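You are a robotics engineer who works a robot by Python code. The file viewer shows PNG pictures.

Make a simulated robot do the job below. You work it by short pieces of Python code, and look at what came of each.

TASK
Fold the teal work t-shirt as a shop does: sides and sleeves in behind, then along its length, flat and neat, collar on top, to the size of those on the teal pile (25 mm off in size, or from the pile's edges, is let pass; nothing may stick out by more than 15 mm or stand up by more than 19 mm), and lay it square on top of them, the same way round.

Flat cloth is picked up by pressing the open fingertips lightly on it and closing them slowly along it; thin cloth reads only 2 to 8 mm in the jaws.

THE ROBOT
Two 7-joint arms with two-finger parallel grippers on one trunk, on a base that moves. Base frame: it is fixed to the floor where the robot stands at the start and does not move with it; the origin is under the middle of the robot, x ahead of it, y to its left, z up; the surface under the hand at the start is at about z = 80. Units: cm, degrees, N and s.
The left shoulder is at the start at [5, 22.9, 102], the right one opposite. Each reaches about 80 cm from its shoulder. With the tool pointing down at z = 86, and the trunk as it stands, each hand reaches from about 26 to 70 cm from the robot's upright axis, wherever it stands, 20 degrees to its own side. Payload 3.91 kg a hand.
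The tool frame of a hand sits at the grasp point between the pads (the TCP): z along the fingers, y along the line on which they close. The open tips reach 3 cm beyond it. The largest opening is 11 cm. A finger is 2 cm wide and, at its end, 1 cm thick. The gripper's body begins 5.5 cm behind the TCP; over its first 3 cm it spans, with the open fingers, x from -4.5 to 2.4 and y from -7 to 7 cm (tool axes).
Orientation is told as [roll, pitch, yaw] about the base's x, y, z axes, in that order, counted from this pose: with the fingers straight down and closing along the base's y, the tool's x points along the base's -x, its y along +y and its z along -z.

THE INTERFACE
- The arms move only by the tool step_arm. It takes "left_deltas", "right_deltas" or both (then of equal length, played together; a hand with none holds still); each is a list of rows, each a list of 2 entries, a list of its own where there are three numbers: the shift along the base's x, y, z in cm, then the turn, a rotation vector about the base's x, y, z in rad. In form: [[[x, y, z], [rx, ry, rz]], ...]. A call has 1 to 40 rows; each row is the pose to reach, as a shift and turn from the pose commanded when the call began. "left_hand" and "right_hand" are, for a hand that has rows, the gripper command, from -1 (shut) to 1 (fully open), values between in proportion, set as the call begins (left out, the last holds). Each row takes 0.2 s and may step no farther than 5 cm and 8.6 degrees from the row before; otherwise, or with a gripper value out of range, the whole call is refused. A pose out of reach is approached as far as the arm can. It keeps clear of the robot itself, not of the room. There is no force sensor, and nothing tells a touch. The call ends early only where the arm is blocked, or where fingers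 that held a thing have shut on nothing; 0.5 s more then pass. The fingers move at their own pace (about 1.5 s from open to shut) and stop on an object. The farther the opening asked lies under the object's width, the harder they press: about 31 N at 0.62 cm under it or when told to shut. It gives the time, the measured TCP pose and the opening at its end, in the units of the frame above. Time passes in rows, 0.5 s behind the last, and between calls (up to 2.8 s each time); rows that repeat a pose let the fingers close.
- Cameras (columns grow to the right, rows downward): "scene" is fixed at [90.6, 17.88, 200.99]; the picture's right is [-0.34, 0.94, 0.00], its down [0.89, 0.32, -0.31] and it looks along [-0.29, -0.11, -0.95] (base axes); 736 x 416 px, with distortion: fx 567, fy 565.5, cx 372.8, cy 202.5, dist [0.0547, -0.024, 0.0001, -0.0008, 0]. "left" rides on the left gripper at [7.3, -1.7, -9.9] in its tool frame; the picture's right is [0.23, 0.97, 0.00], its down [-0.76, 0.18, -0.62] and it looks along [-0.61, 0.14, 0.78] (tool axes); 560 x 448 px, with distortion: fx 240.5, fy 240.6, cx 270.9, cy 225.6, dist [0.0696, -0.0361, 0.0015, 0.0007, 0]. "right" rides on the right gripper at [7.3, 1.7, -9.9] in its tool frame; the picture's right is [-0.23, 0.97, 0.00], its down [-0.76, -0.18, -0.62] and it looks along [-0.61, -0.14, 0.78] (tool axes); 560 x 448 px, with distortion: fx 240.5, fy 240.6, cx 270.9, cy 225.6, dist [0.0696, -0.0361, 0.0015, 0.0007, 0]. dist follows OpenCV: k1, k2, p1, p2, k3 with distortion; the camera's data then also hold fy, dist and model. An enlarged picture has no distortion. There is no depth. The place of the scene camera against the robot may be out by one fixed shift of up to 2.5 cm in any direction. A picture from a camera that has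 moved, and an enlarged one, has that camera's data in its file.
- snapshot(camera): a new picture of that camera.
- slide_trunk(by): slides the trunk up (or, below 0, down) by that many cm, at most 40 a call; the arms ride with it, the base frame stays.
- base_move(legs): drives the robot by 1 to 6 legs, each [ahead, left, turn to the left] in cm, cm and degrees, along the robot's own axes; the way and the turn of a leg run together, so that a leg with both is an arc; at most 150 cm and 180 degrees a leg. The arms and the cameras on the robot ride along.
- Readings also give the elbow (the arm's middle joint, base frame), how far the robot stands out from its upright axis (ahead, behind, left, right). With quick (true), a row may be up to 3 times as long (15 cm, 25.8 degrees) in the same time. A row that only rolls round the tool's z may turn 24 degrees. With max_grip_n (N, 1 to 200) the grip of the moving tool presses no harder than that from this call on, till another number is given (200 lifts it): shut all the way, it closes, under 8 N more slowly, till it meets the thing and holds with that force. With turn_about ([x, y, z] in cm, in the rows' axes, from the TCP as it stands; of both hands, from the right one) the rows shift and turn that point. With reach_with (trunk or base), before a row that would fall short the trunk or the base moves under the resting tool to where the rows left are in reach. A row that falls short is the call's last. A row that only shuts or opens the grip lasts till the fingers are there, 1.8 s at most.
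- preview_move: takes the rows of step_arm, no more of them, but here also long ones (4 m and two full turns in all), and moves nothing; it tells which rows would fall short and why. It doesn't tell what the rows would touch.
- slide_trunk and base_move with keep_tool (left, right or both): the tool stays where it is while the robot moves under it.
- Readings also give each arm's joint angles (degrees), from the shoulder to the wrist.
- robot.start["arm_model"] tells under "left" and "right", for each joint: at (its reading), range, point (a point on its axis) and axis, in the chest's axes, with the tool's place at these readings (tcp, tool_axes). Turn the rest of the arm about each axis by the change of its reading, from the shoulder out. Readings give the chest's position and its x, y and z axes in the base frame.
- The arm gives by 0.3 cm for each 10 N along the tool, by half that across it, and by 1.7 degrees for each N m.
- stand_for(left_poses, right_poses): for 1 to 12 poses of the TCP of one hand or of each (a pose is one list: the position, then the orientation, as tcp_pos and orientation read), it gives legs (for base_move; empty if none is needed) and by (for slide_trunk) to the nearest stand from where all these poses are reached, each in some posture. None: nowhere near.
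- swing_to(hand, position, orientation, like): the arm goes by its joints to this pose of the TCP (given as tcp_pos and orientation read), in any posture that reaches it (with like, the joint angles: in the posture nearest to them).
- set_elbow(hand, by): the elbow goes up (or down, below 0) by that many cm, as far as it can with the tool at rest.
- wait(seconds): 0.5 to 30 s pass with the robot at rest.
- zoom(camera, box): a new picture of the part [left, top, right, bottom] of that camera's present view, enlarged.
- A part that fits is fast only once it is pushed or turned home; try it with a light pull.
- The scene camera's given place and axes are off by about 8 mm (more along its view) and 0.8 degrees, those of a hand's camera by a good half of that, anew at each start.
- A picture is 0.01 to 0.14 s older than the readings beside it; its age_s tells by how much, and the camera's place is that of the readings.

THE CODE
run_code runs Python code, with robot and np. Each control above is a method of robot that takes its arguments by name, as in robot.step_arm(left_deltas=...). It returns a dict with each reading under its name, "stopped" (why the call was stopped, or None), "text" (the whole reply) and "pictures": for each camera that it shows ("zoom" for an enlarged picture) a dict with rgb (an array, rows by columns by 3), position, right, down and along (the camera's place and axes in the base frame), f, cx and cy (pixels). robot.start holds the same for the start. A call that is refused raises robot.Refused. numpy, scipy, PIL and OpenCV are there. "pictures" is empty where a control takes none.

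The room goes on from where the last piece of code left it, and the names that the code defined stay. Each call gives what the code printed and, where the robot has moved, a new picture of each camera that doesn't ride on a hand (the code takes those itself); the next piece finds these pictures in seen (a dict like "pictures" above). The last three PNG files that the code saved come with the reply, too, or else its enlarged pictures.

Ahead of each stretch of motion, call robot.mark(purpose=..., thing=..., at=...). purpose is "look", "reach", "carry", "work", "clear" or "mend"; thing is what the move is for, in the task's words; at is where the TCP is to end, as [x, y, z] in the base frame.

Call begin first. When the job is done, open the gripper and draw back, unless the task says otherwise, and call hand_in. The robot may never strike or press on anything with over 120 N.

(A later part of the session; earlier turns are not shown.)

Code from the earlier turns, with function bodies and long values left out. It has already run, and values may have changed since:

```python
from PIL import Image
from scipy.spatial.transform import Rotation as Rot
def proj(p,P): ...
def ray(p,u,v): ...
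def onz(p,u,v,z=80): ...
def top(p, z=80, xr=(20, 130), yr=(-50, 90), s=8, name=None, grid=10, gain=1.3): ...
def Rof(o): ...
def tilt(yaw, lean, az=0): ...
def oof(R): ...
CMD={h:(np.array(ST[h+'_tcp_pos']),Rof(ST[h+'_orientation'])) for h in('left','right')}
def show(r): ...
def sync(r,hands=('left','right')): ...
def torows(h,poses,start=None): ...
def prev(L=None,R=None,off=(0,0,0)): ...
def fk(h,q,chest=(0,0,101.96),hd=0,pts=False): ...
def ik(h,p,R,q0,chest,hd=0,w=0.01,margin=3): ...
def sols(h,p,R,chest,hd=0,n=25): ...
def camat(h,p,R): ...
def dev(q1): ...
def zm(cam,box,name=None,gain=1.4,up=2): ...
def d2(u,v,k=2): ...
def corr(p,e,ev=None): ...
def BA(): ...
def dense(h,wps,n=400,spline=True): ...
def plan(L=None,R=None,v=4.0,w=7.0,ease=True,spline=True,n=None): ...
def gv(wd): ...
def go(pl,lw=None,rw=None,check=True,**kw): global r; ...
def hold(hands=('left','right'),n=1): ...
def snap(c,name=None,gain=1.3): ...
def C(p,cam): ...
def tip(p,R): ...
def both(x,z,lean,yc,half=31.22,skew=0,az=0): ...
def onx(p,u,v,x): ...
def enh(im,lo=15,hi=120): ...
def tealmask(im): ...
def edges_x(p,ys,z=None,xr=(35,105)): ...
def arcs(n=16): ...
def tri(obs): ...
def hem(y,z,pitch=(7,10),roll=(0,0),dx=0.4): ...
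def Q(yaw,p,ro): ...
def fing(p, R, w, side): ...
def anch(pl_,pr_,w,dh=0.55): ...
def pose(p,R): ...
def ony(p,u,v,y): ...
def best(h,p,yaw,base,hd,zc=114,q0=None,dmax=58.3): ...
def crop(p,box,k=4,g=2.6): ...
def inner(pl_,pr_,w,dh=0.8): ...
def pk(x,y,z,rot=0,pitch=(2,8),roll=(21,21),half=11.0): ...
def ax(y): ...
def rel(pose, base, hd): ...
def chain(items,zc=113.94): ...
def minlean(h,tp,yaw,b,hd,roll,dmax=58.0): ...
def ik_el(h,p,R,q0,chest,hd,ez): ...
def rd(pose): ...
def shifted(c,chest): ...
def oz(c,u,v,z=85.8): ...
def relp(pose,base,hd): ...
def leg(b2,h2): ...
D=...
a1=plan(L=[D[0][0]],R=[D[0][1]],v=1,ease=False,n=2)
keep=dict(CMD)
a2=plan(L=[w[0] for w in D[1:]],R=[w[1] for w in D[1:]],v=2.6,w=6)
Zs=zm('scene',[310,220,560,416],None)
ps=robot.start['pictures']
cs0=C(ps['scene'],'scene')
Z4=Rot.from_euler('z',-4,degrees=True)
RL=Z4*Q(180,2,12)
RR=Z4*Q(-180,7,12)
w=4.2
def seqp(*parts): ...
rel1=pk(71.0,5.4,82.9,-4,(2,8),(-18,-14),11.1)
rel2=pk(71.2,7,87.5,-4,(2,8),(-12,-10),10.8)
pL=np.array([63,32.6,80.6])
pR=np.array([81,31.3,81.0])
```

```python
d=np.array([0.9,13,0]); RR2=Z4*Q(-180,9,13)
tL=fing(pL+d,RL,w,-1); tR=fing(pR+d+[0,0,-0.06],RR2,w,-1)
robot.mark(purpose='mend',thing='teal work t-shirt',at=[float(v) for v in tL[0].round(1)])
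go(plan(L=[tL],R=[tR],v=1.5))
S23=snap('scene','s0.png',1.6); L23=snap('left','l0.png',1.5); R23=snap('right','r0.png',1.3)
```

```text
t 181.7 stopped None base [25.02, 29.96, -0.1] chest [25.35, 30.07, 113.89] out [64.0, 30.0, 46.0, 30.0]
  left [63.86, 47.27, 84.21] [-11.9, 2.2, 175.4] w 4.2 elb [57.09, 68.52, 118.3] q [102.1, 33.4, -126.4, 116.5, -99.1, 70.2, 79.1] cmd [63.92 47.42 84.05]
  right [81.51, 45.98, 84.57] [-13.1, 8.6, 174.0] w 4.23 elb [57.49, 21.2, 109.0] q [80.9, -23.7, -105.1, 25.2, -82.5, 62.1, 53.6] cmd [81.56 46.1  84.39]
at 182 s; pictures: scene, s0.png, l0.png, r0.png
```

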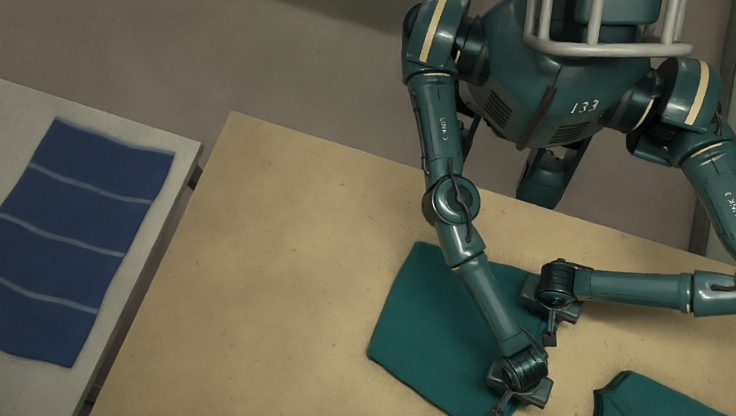

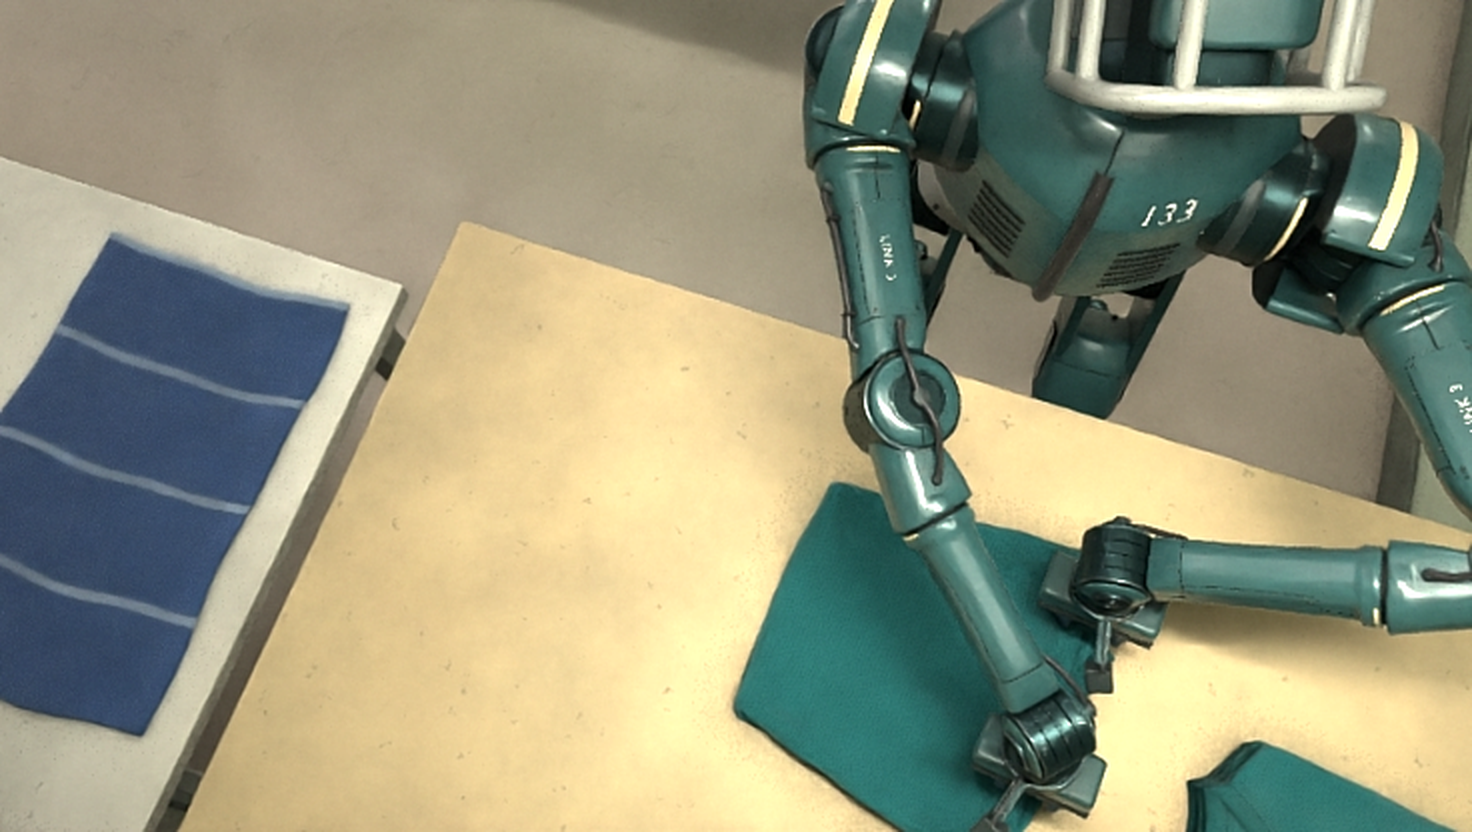

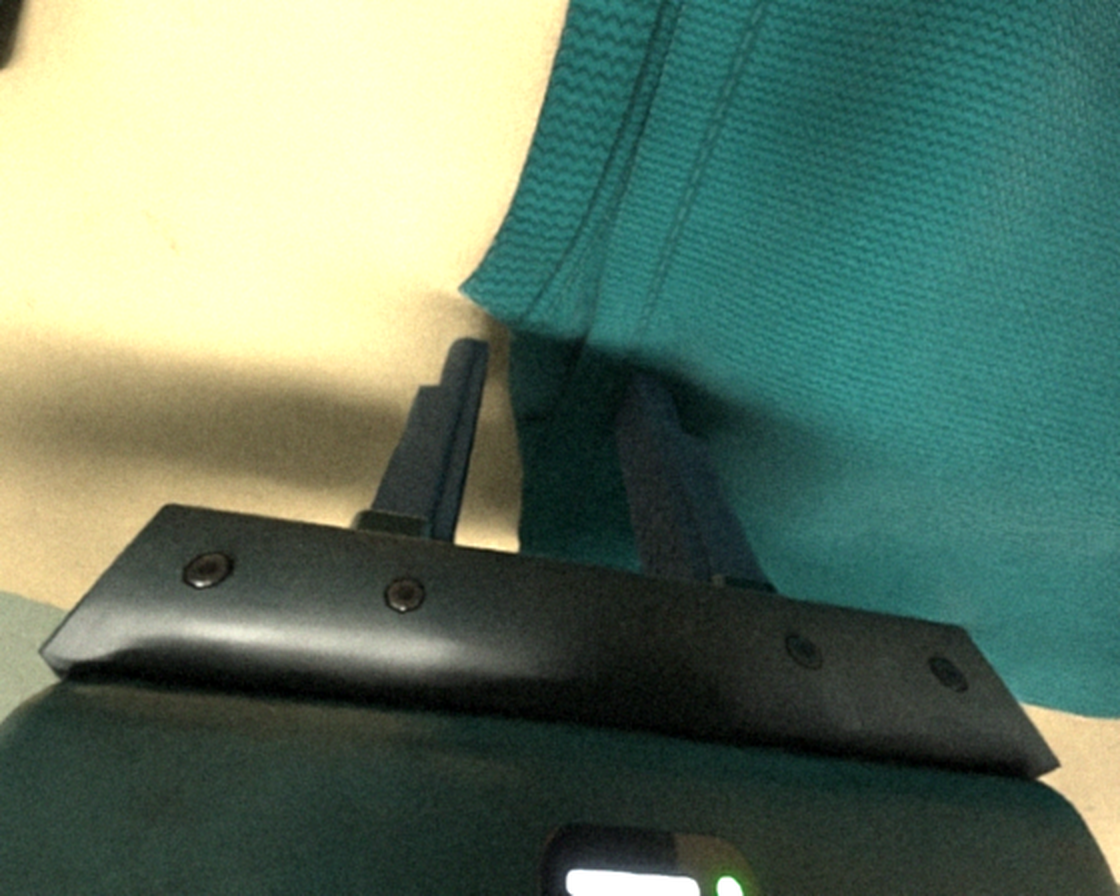

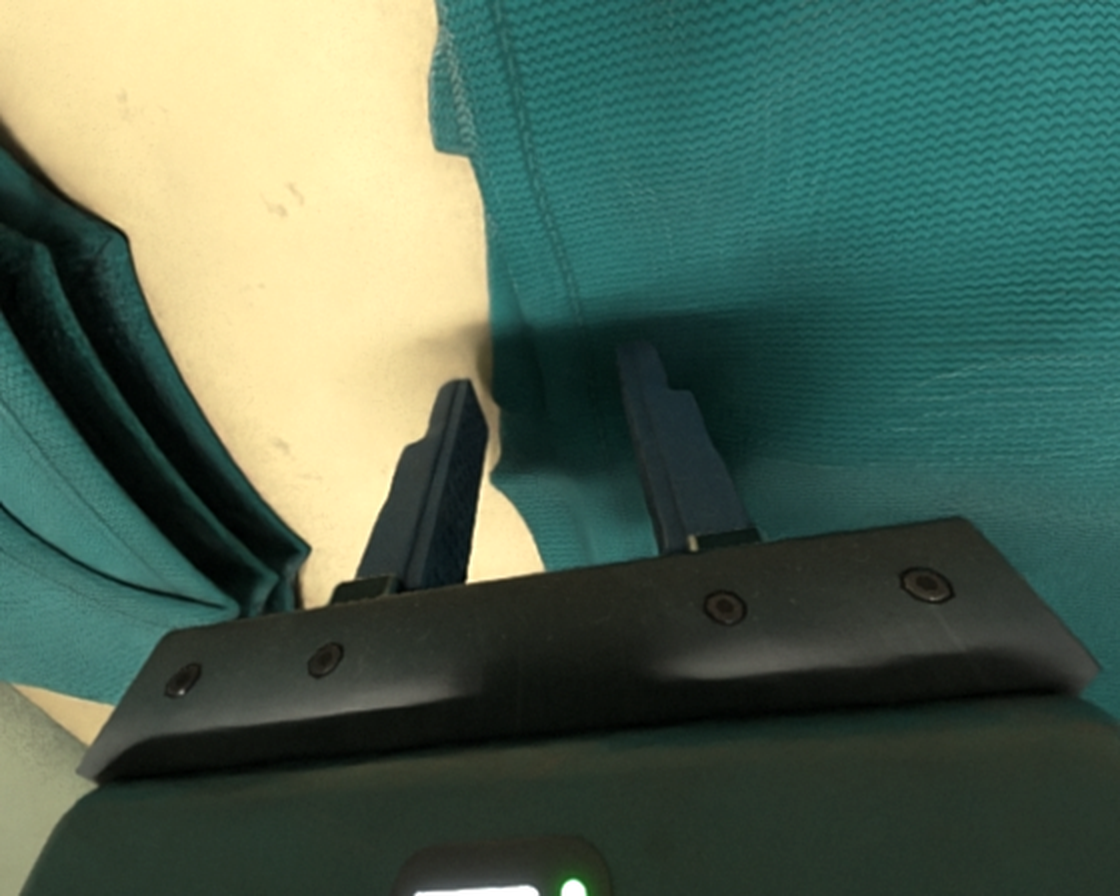

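```python
RL=Z4*Q(180,2,-6); RR=Z4*Q(-180,12,-5); w=3.5
aL=np.array([59.2,45.6,80.95]); aR=np.array([90.3,43.4,80.85])
robot.mark(purpose='mend',thing='hem of the teal work t-shirt',at=[float(v) for v in fing(aL,RL,w,-1)[0].round(1)])
upL=(CMD['left'][0]+[0,0,0],CMD['left'][1])
r=robot.base_move(legs=[leg((27.3,47.5),0.0)],keep_tool='both'); sync(r); show(r)
if r['stopped']: print(r['text'])
else:
    go(plan(L=[(CMD['left'][0]+[-0.3,0,2.5],CMD['left'][1]),fing(aL+[0,0,4.5],RL,w,-1)],R=[(CMD['right'][0]+[0.5,0,2.5],CMD['right'][1]),fing(aR+[0,0,4.5],RR,w,-1)],v=2.2,w=6),lw=w,rw=w)
S24=snap('scene',None); L24=snap('left','l0.png',1.5); R24=snap('right','r0.png',1.3)
i1=top(C(L24,'left'),81,(50,72),(36,56),40,grid=2,gain=1.7); i2=top(C(R24,'right'),80.9,(76,98),(34,54),40,grid=2,gain=1.4)
Image.fromarray(np.hstack([i1,i2])).save('t.png')
```

```text
t 185.9 stopped None base [27.46, 47.26, -0.2] chest [27.35, 47.65, 113.9] out [62.0, 30.0, 30.0, 36.0]
  left [63.89, 47.53, 84.22] [-11.8, 2.0, 175.6] w 4.17 elb [63.5, 70.81, 115.91] q [95.2, 4.0, -115.7, 100.4, -91.0, 76.0, 91.6] cmd [63.89 47.53 84.22]
  right [81.46, 46.27, 84.55] [-13.2, 8.6, 174.2] w 4.23 elb [62.59, 18.2, 111.8] q [87.1, 15.4, -106.6, 76.2, -91.5, 57.0, 66.9] cmd [81.46 46.27 84.55]
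t 187.7 stopped None base [27.46, 47.27, -0.2] chest [27.39, 47.63, 113.9] out [70.0, 30.0, 37.0, 30.0]
  left [59.29, 48.04, 88.21] [5.8, 2.1, 176.3] w 3.46 elb [62.41, 78.2, 116.79] q [96.9, 18.0, -109.9, 119.9, -96.2, 65.9, 98.7] cmd [59.27 48.05 88.21]
  right [89.86, 45.83, 88.09] [5.1, 11.8, 177.0] w 3.53 elb [63.0, 29.41, 112.5] q [88.6, -5.4, -108.3, 38.3, -88.9, 73.4, 48.9] cmd [89.85 45.84 88.09]
at 188 s; pictures: scene, l0.png, r0.png, t.png
```

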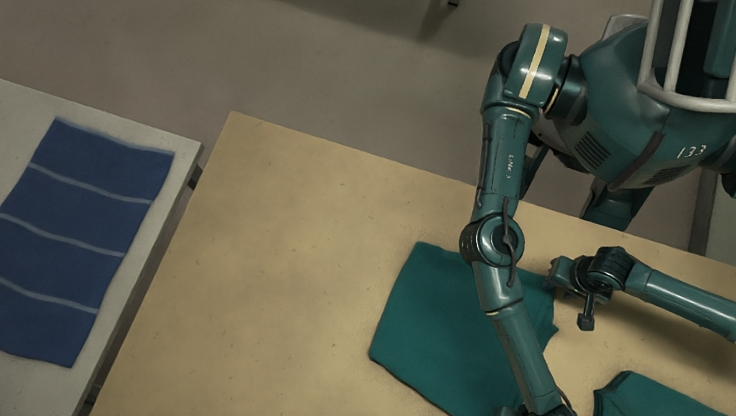

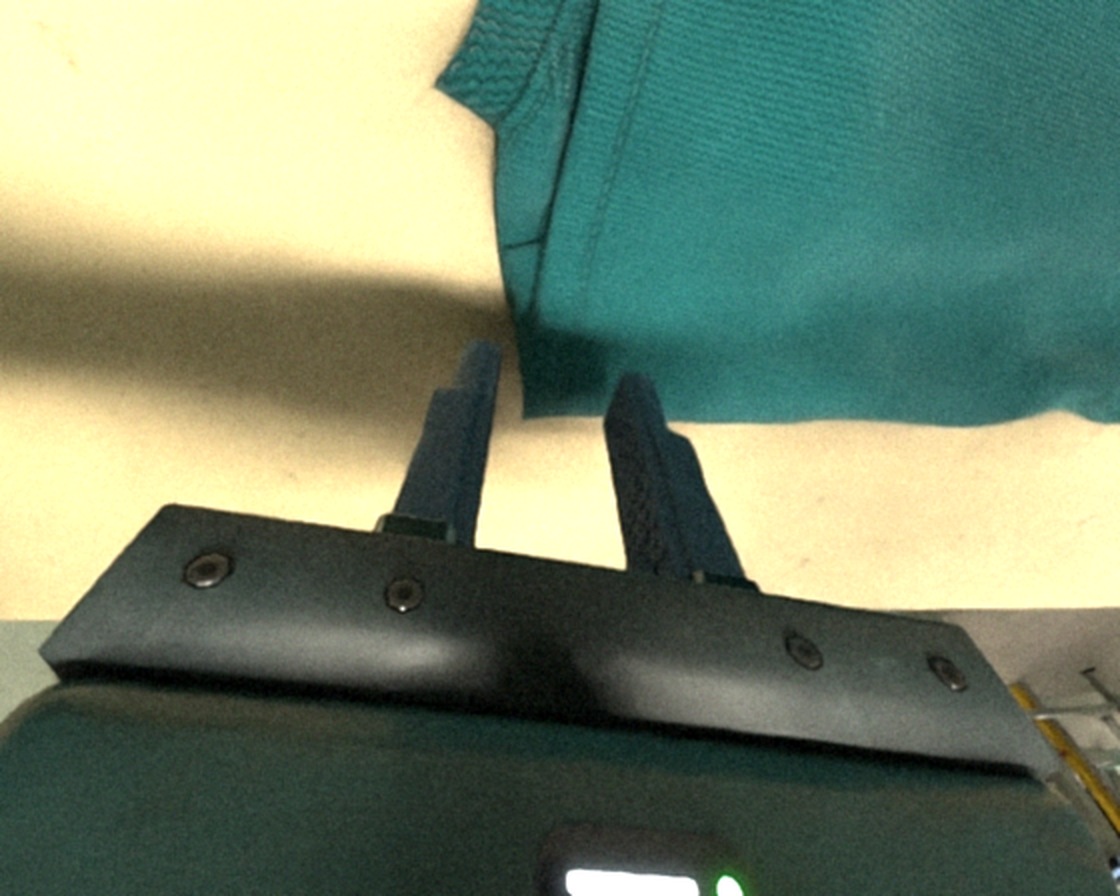

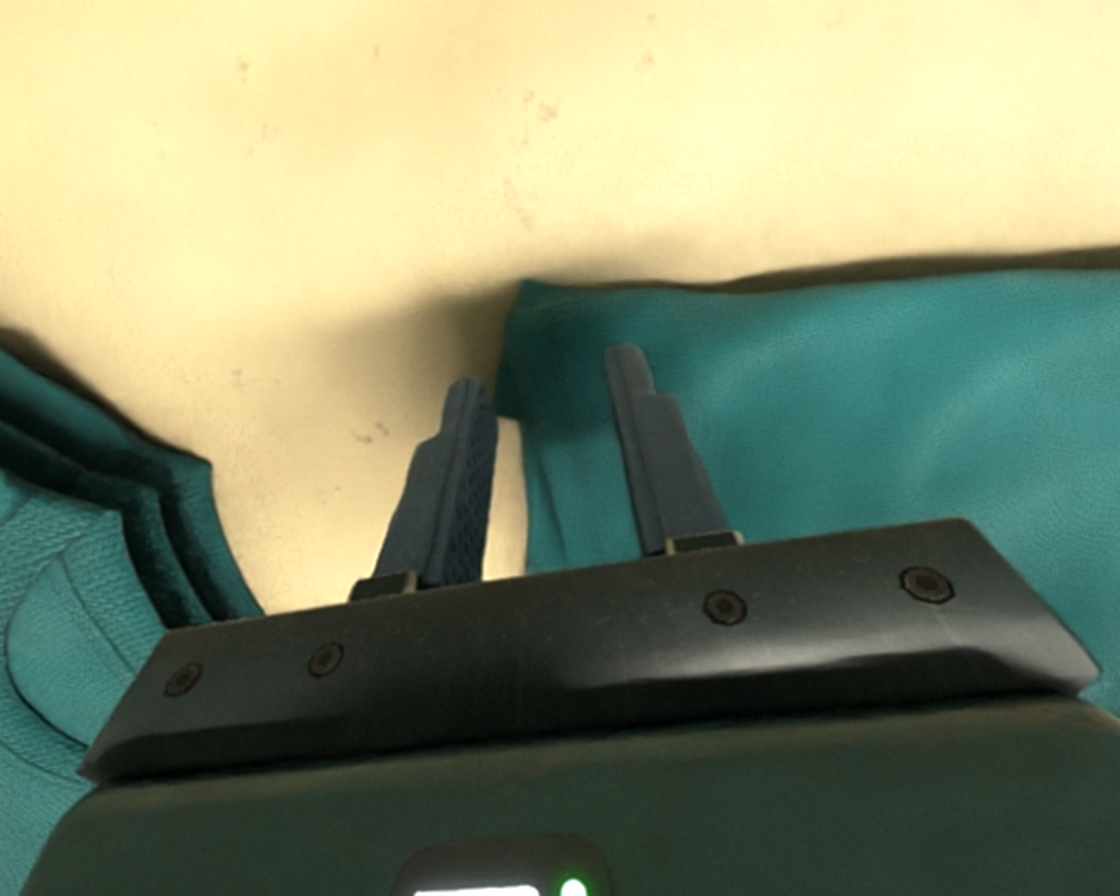

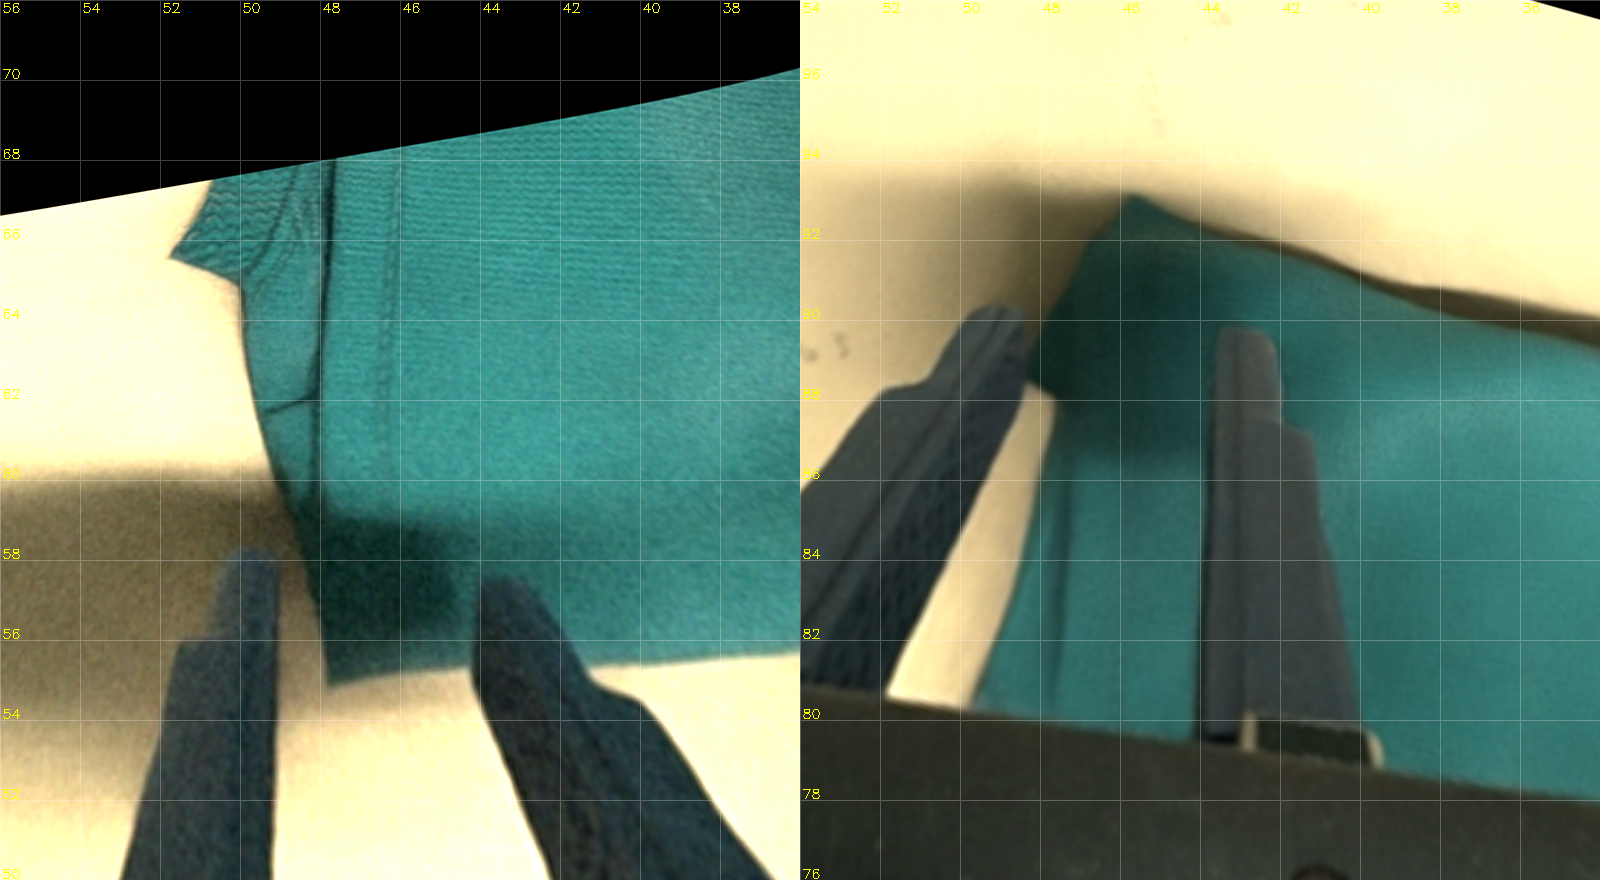

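```python
Zb=zm('left',[215,95,345,225],'zb.png',2.6); Zc=zm('right',[205,120,335,250],'zc.png',2.2); Za=zm('scene',[505,260,595,340],'za.png',2.6)
cs=C(S24,'scene'); cl=C(L24,'left')
```

```text
at 188 s; pictures: zb.png, zc.png, za.png
```

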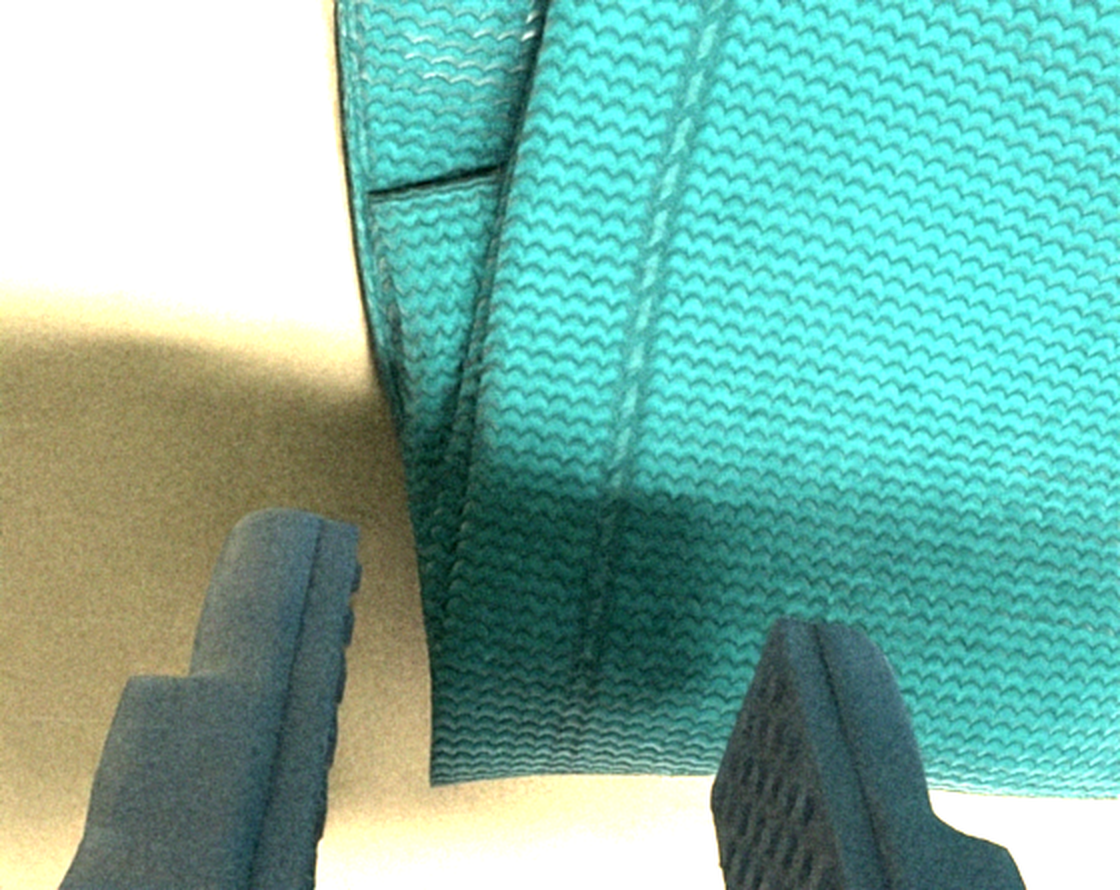

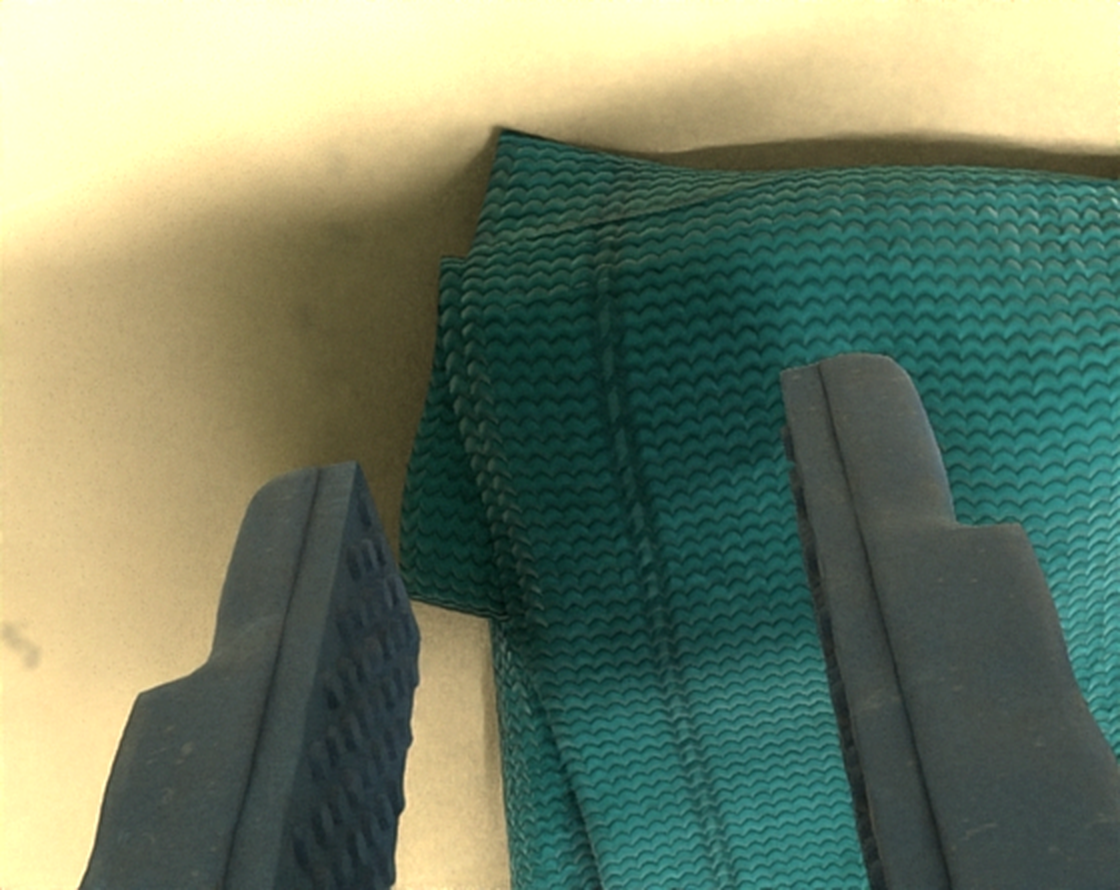

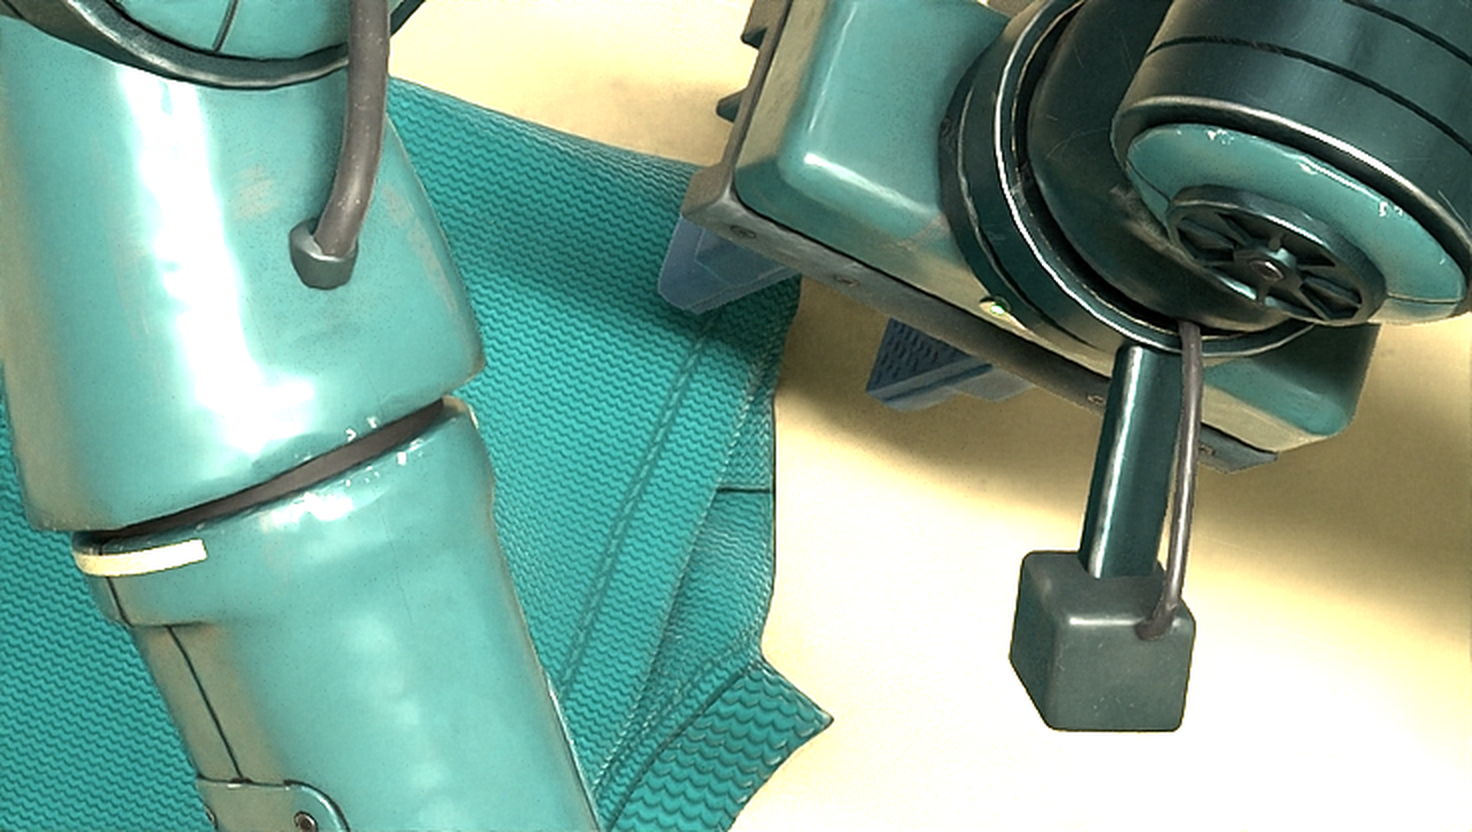

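```python
cz=C(Za,'scene'); cb=C(Zb,'left'); cl=C(L24,'left'); cl3=C(L23,'left')
print('neck tip',tri([(cl,(435,86)),(cz,(833,719))]),tri([(cl,(435,86)),(cl3,(459,291))]))
print('rib root',tri([(cl,(494,126)),(cz,(762,652))]))
print('flap corner',tri([(cb,(368,195)),(cz,(775,491))]))
print('flap edge at hem',tri([(cb,(503,165)),(cz,(717,490))]))
for z in(80.6,81.2,81.8): print(z,'hem corner',oz(cb,431,785,z),'edge',oz(cb,415,520,z),oz(cb,430,650,z))
cc=C(Zc,'right')
for z in(80.6,81.2): print(z,'far: corner',oz(cc,500,128,z),'panel edge',oz(cc,465,260,z),oz(cc,470,420,z),oz(cc,510,610,z),'flap',oz(cc,440,258,z),oz(cc,403,520,z),oz(cc,410,598,z),'shoulder',oz(cc,492,620,z))
```

```text
neck tip (array([65.68, 51.88, 80.3 ]), [0.16, 0.16]) (array([65.43, 51.68, 79.84]), [0.17, 0.17])
rib root (array([65.04, 50.08, 80.89]), [0.11, 0.11])
flap corner (array([61.93, 49.39, 81.53]), [0.13, 0.13])
flap edge at hem (array([62.41, 48.21, 81.79]), [0.1, 0.1])
80.6 hem corner [54.5 47.7 80.6] edge [58.1 48.4 80.6] [56.5 48.  80.6]
81.2 hem corner [54.9 47.8 81.2] edge [58.4 48.5 81.2] [56.8 48.1 81.2]
81.8 hem corner [55.3 47.9 81.8] edge [58.7 48.5 81.8] [57.1 48.2 81.8]
80.6 far: corner [93.1 45.7 80.6] panel edge [92.  46.5 80.6] [90.2 47.  80.6] [87.9 47.3 80.6] flap [92.1 46.8 80.6] [89.3 48.1 80.6] [88.4 48.4 80.6] shoulder [87.8 47.5 80.6]
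81.2 far: corner [93.2 45.7 81.2] panel edge [92.1 46.5 81.2] [90.4 47.  81.2] [88.1 47.2 81.2] flap [92.2 46.7 81.2] [89.5 48.  81.2] [88.6 48.3 81.2] shoulder [88.  47.5 81.2]
at 188 s; pictures: none, as the robot has not moved
```

```python
def Zr_(a): return Rot.from_euler('z',a,degrees=True)
RL=Zr_(4)*Q(180,1,0); RR=Zr_(-13)*Q(-180,12,-4); w=3.5
aL=np.array([57.2,45.3,80.85]); aR=np.array([90.6,43.9,80.8])
robot.mark(purpose='mend',thing='hem of the teal work t-shirt',at=[float(v) for v in fing(aL,RL,0.4,-1)[0].round(1)])
go(plan(L=[fing(aL+[0,0,2],RL,w,-1),fing(aL,RL,w,-1)],R=[fing(aR+[0,0,2],RR,w,-1),fing(aR,RR,w,-1)],v=1.0,w=5))
L25=snap('left',None); Zb=zm('left',[215,110,345,240],'zb.png',2.6); Zc=zm('right',[205,120,335,250],'zc.png',2.4)
```

```text
t 189.7 stopped None base [27.46, 47.27, -0.2] chest [27.34, 47.65, 113.9] out [70.0, 30.0, 33.0, 30.0]
  left [57.01, 47.44, 83.89] [-0.1, 0.8, -176.1] w 3.46 elb [63.3, 74.3, 114.71] q [93.0, 10.5, -114.5, 116.9, -99.4, 67.8, 112.0] cmd [57.   47.44 83.85]
  right [90.59, 46.36, 83.88] [4.5, 12.0, 167.9] w 3.53 elb [61.42, 34.4, 108.81] q [81.2, -14.9, -108.9, 18.1, -89.0, 71.9, 48.5] cmd [90.52 46.33 83.58]
at 190 s; pictures: scene, zb.png, zc.png
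```

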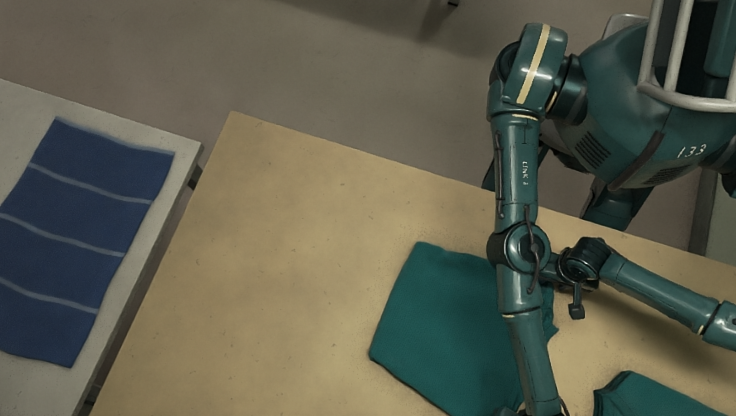

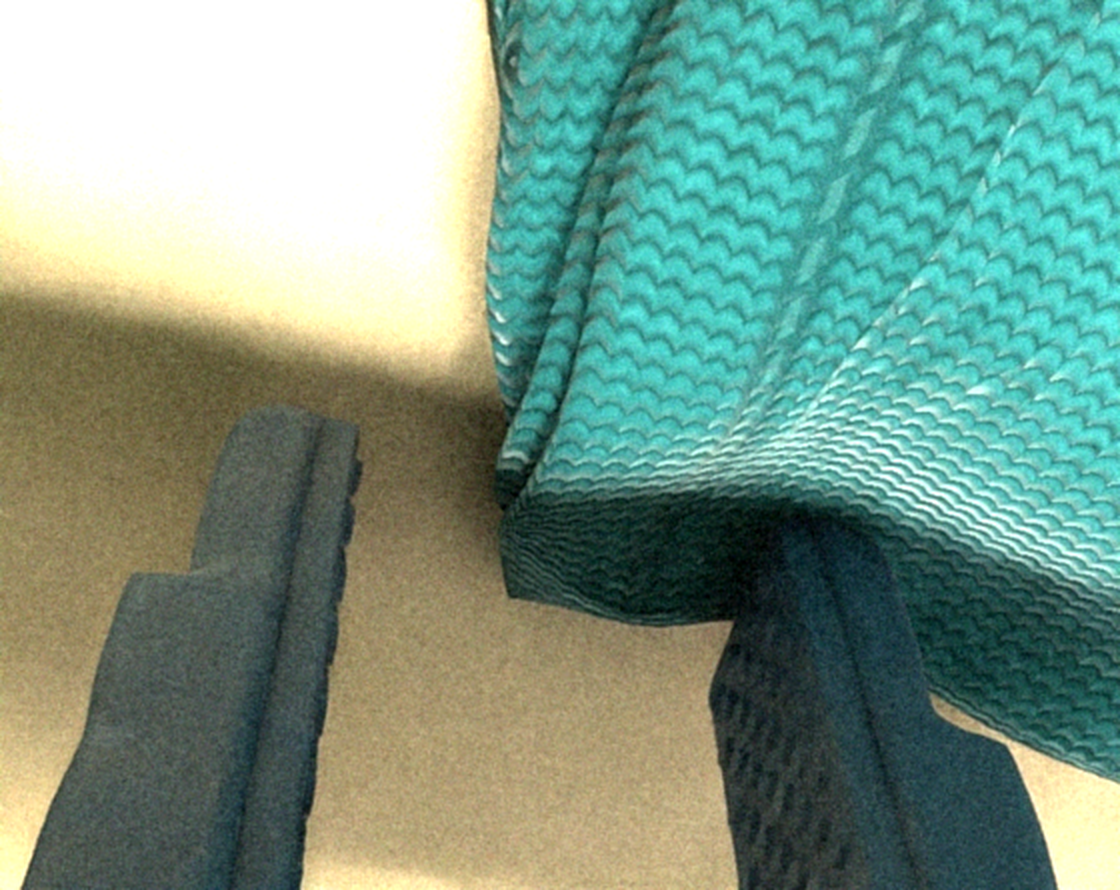

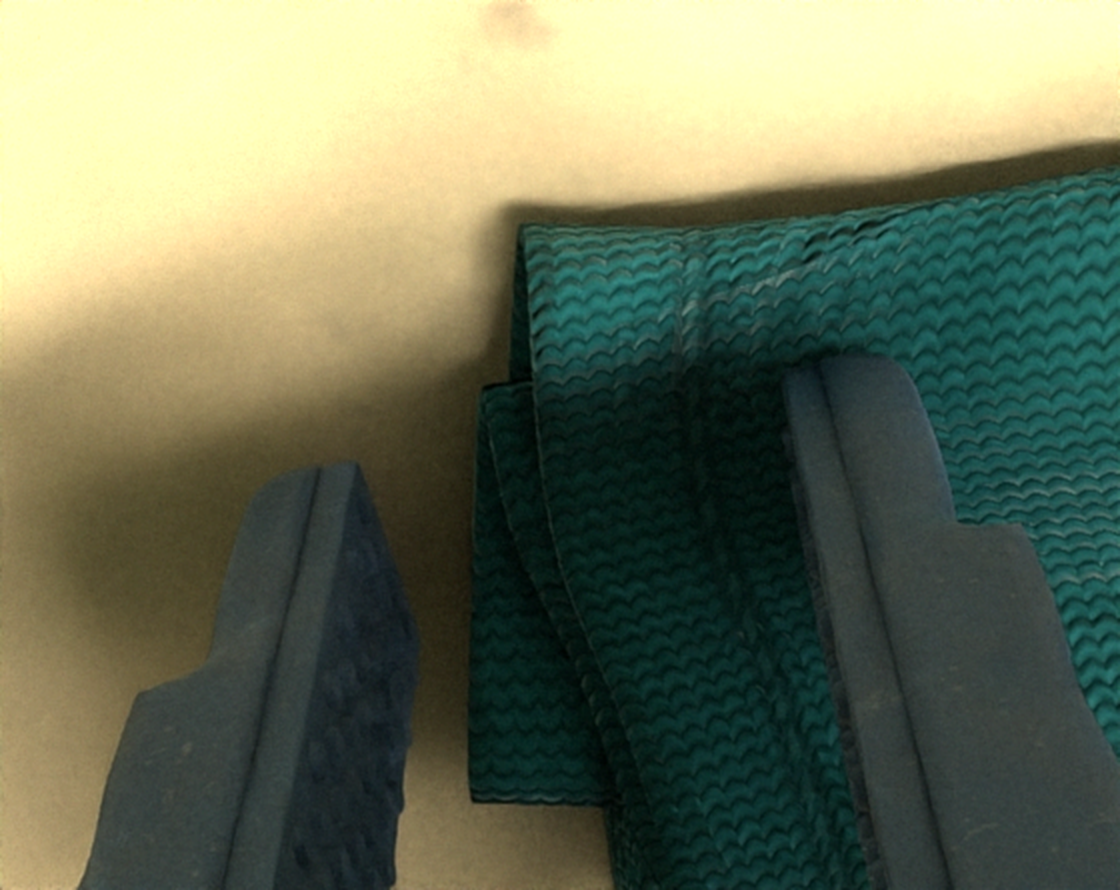

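```python
aL=np.array([57.2,45.3,80.4]); aR=np.array([90.6,43.9,80.97])
RL=Zr_(4)*Q(180,1,-4.5); RR=Zr_(-13)*Q(-180,12,-6)
go(plan(L=[fing(aL,RL,3.5,-1)],R=[fing(aR,RR,3.5,-1)],ease=False,n=2))
for w_,ro in((2.0,-6),(0.3,-6)):
    RL=Zr_(4)*Q(180,1,ro); RR=Zr_(-13)*Q(-180,12,ro-1)
    pl=plan(L=[fing(aL,RL,w_,-1)],R=[fing(aR,RR,w_,-1)],ease=False,n=2)
    go({h:o+o[-1:] for h,o in pl.items()},lw=w_ if w_>1 else 0,rw=w_ if w_>1 else 0)
Zb=zm('left',[215,110,345,240],'zb.png',2.6); Zc=zm('right',[205,120,335,250],'zc.png',2.4)
```

```text
t 190.6 stopped None base [27.46, 47.27, -0.2] chest [27.34, 47.67, 113.8] out [70.0, 30.0, 35.0, 30.0]
  left [57.02, 47.63, 83.32] [4.7, 1.1, -175.9] w 3.46 elb [63.01, 76.09, 113.92] q [91.8, 13.9, -115.1, 119.4, -104.1, 63.8, 112.7] cmd [56.98 47.67 83.22]
  right [90.52, 46.37, 83.86] [6.1, 12.1, 168.4] w 3.53 elb [59.6, 38.2, 107.78] q [78.4, -22.3, -102.0, 2.9, -95.7, 73.4, 40.9] cmd [90.54 46.42 83.66]
t 191.7 stopped None base [27.46, 47.27, -0.2] chest [27.34, 47.65, 114.0] out [70.0, 30.0, 35.0, 30.0]
  left [57.04, 47.03, 83.31] [6.1, 1.1, -175.9] w 1.99 elb [62.99, 75.98, 113.81] q [91.1, 13.7, -114.9, 119.0, -105.1, 62.8, 113.0] cmd [57.03 47.   83.24]
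  right [90.43, 45.75, 83.92] [7.1, 11.9, 168.3] w 1.85 elb [60.91, 35.39, 108.21] q [79.3, -16.7, -100.2, 14.0, -99.4, 74.9, 46.6] cmd [90.39 45.74 83.71]
t 192.5 stopped None base [27.46, 47.27, -0.2] chest [27.35, 47.65, 114.0] out [70.0, 30.0, 34.0, 30.0]
  left [57.05, 46.21, 83.39] [6.1, 1.1, -175.9] w 0.38 elb [63.19, 75.19, 113.7] q [90.9, 12.3, -114.3, 117.9, -104.7, 63.2, 113.3] cmd [57.09 46.15 83.33]
  right [90.22, 44.93, 83.96] [7.2, 12.3, 168.5] w 0.42 elb [61.99, 32.32, 108.59] q [80.4, -10.7, -100.9, 25.3, -100.3, 75.2, 52.0] cmd [90.2  44.92 83.82]
at 193 s; pictures: scene, zb.png, zc.png
```

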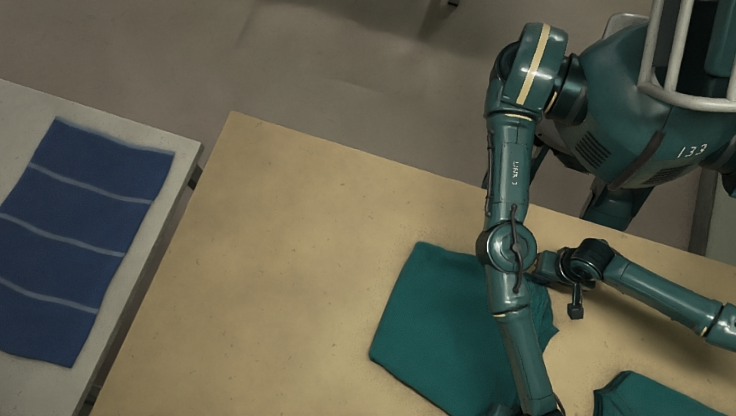

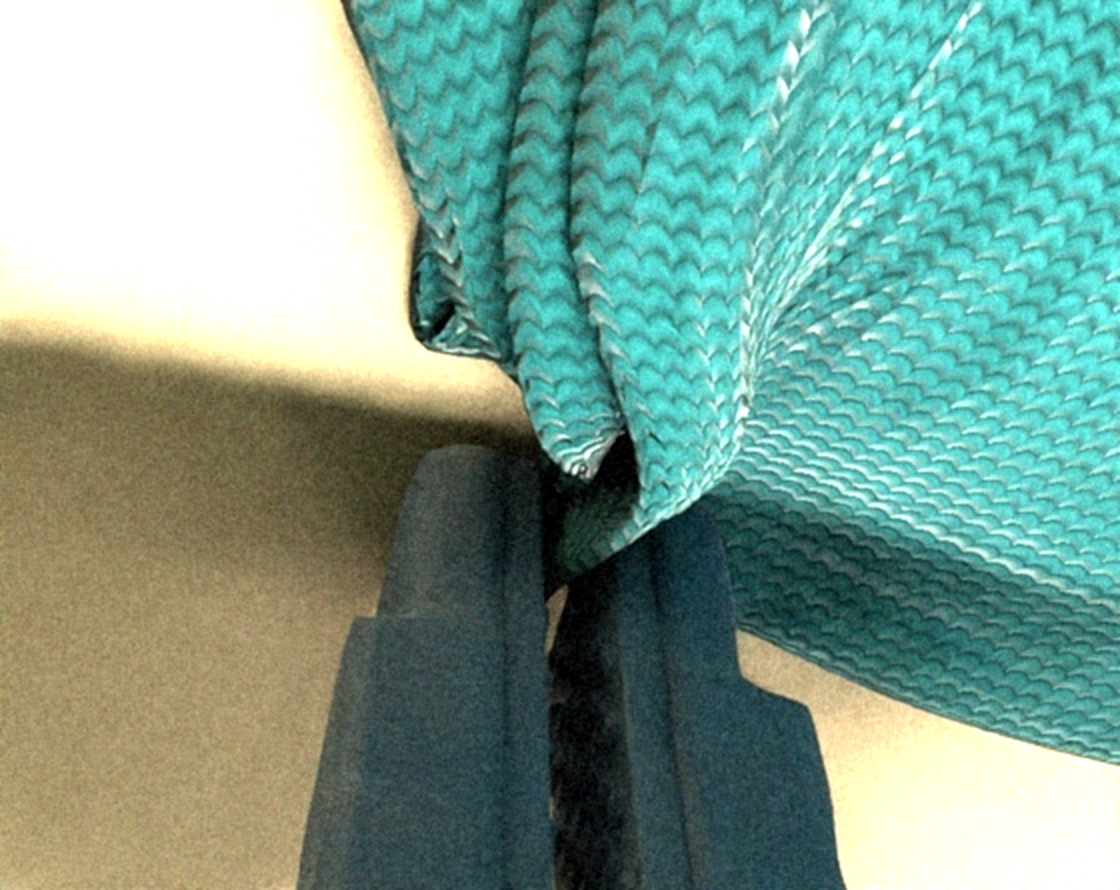

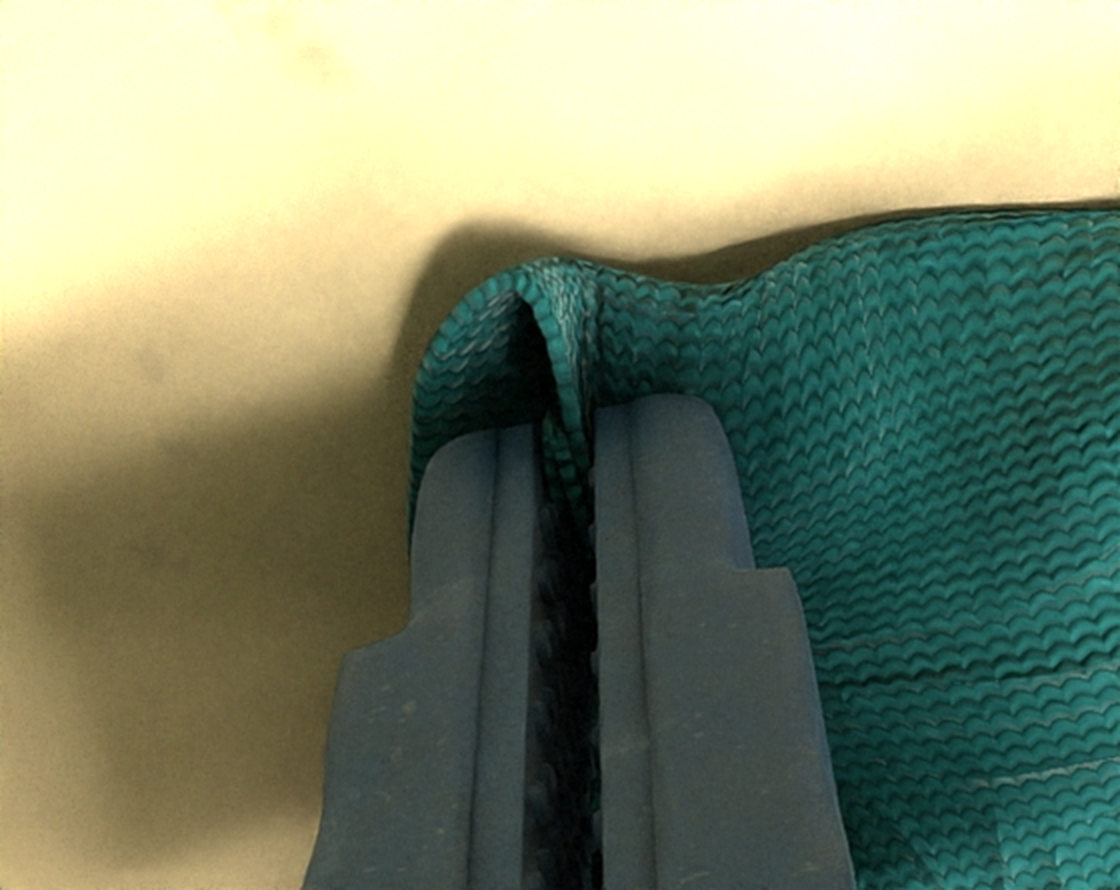

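```python
tp={h:CMD[h][0]+3*CMD[h][1].apply([0,0,-1]) for h in CMD}; print(tp)
RL=Zr_(0)*Q(180,1,-12); RR=Zr_(-9)*Q(-180,13,-8)
tL=tip(tp['left']+[0.1,-1.2,6],RL); tR=tip(tp['right']+[-0.3,-1.2,6],RR)
robot.mark(purpose='mend',thing='hem of the teal work t-shirt',at=[float(v) for v in tL[0].round(1)])
go(plan(L=[tL],R=[tR],v=1.5,w=5))
S26=snap('scene',None); L26=snap('left','l0.png',1.6); R26=snap('right','r0.png',1.4)
```

```text
{'left': array([57.16184411, 45.84565461, 80.34250935]), 'right': array([90.72280087, 44.43190899, 80.90297186])}
t 194.6 stopped None base [27.46, 47.27, -0.2] chest [27.39, 47.64, 114.0] out [70.0, 30.0, 36.0, 30.0]
  left [57.25, 45.28, 89.28] [12.0, 0.8, -179.7] w 0.38 elb [62.59, 77.5, 116.22] q [95.3, 16.8, -107.1, 122.1, -98.4, 62.8, 107.1] cmd [57.21 45.27 89.28]
  right [89.85, 43.75, 89.78] [8.4, 12.8, 172.7] w 0.32 elb [63.2, 27.99, 112.29] q [87.5, -2.6, -100.0, 41.3, -99.6, 80.5, 54.2] cmd [89.82 43.74 89.8 ]
at 195 s; pictures: scene, l0.png, r0.png
```

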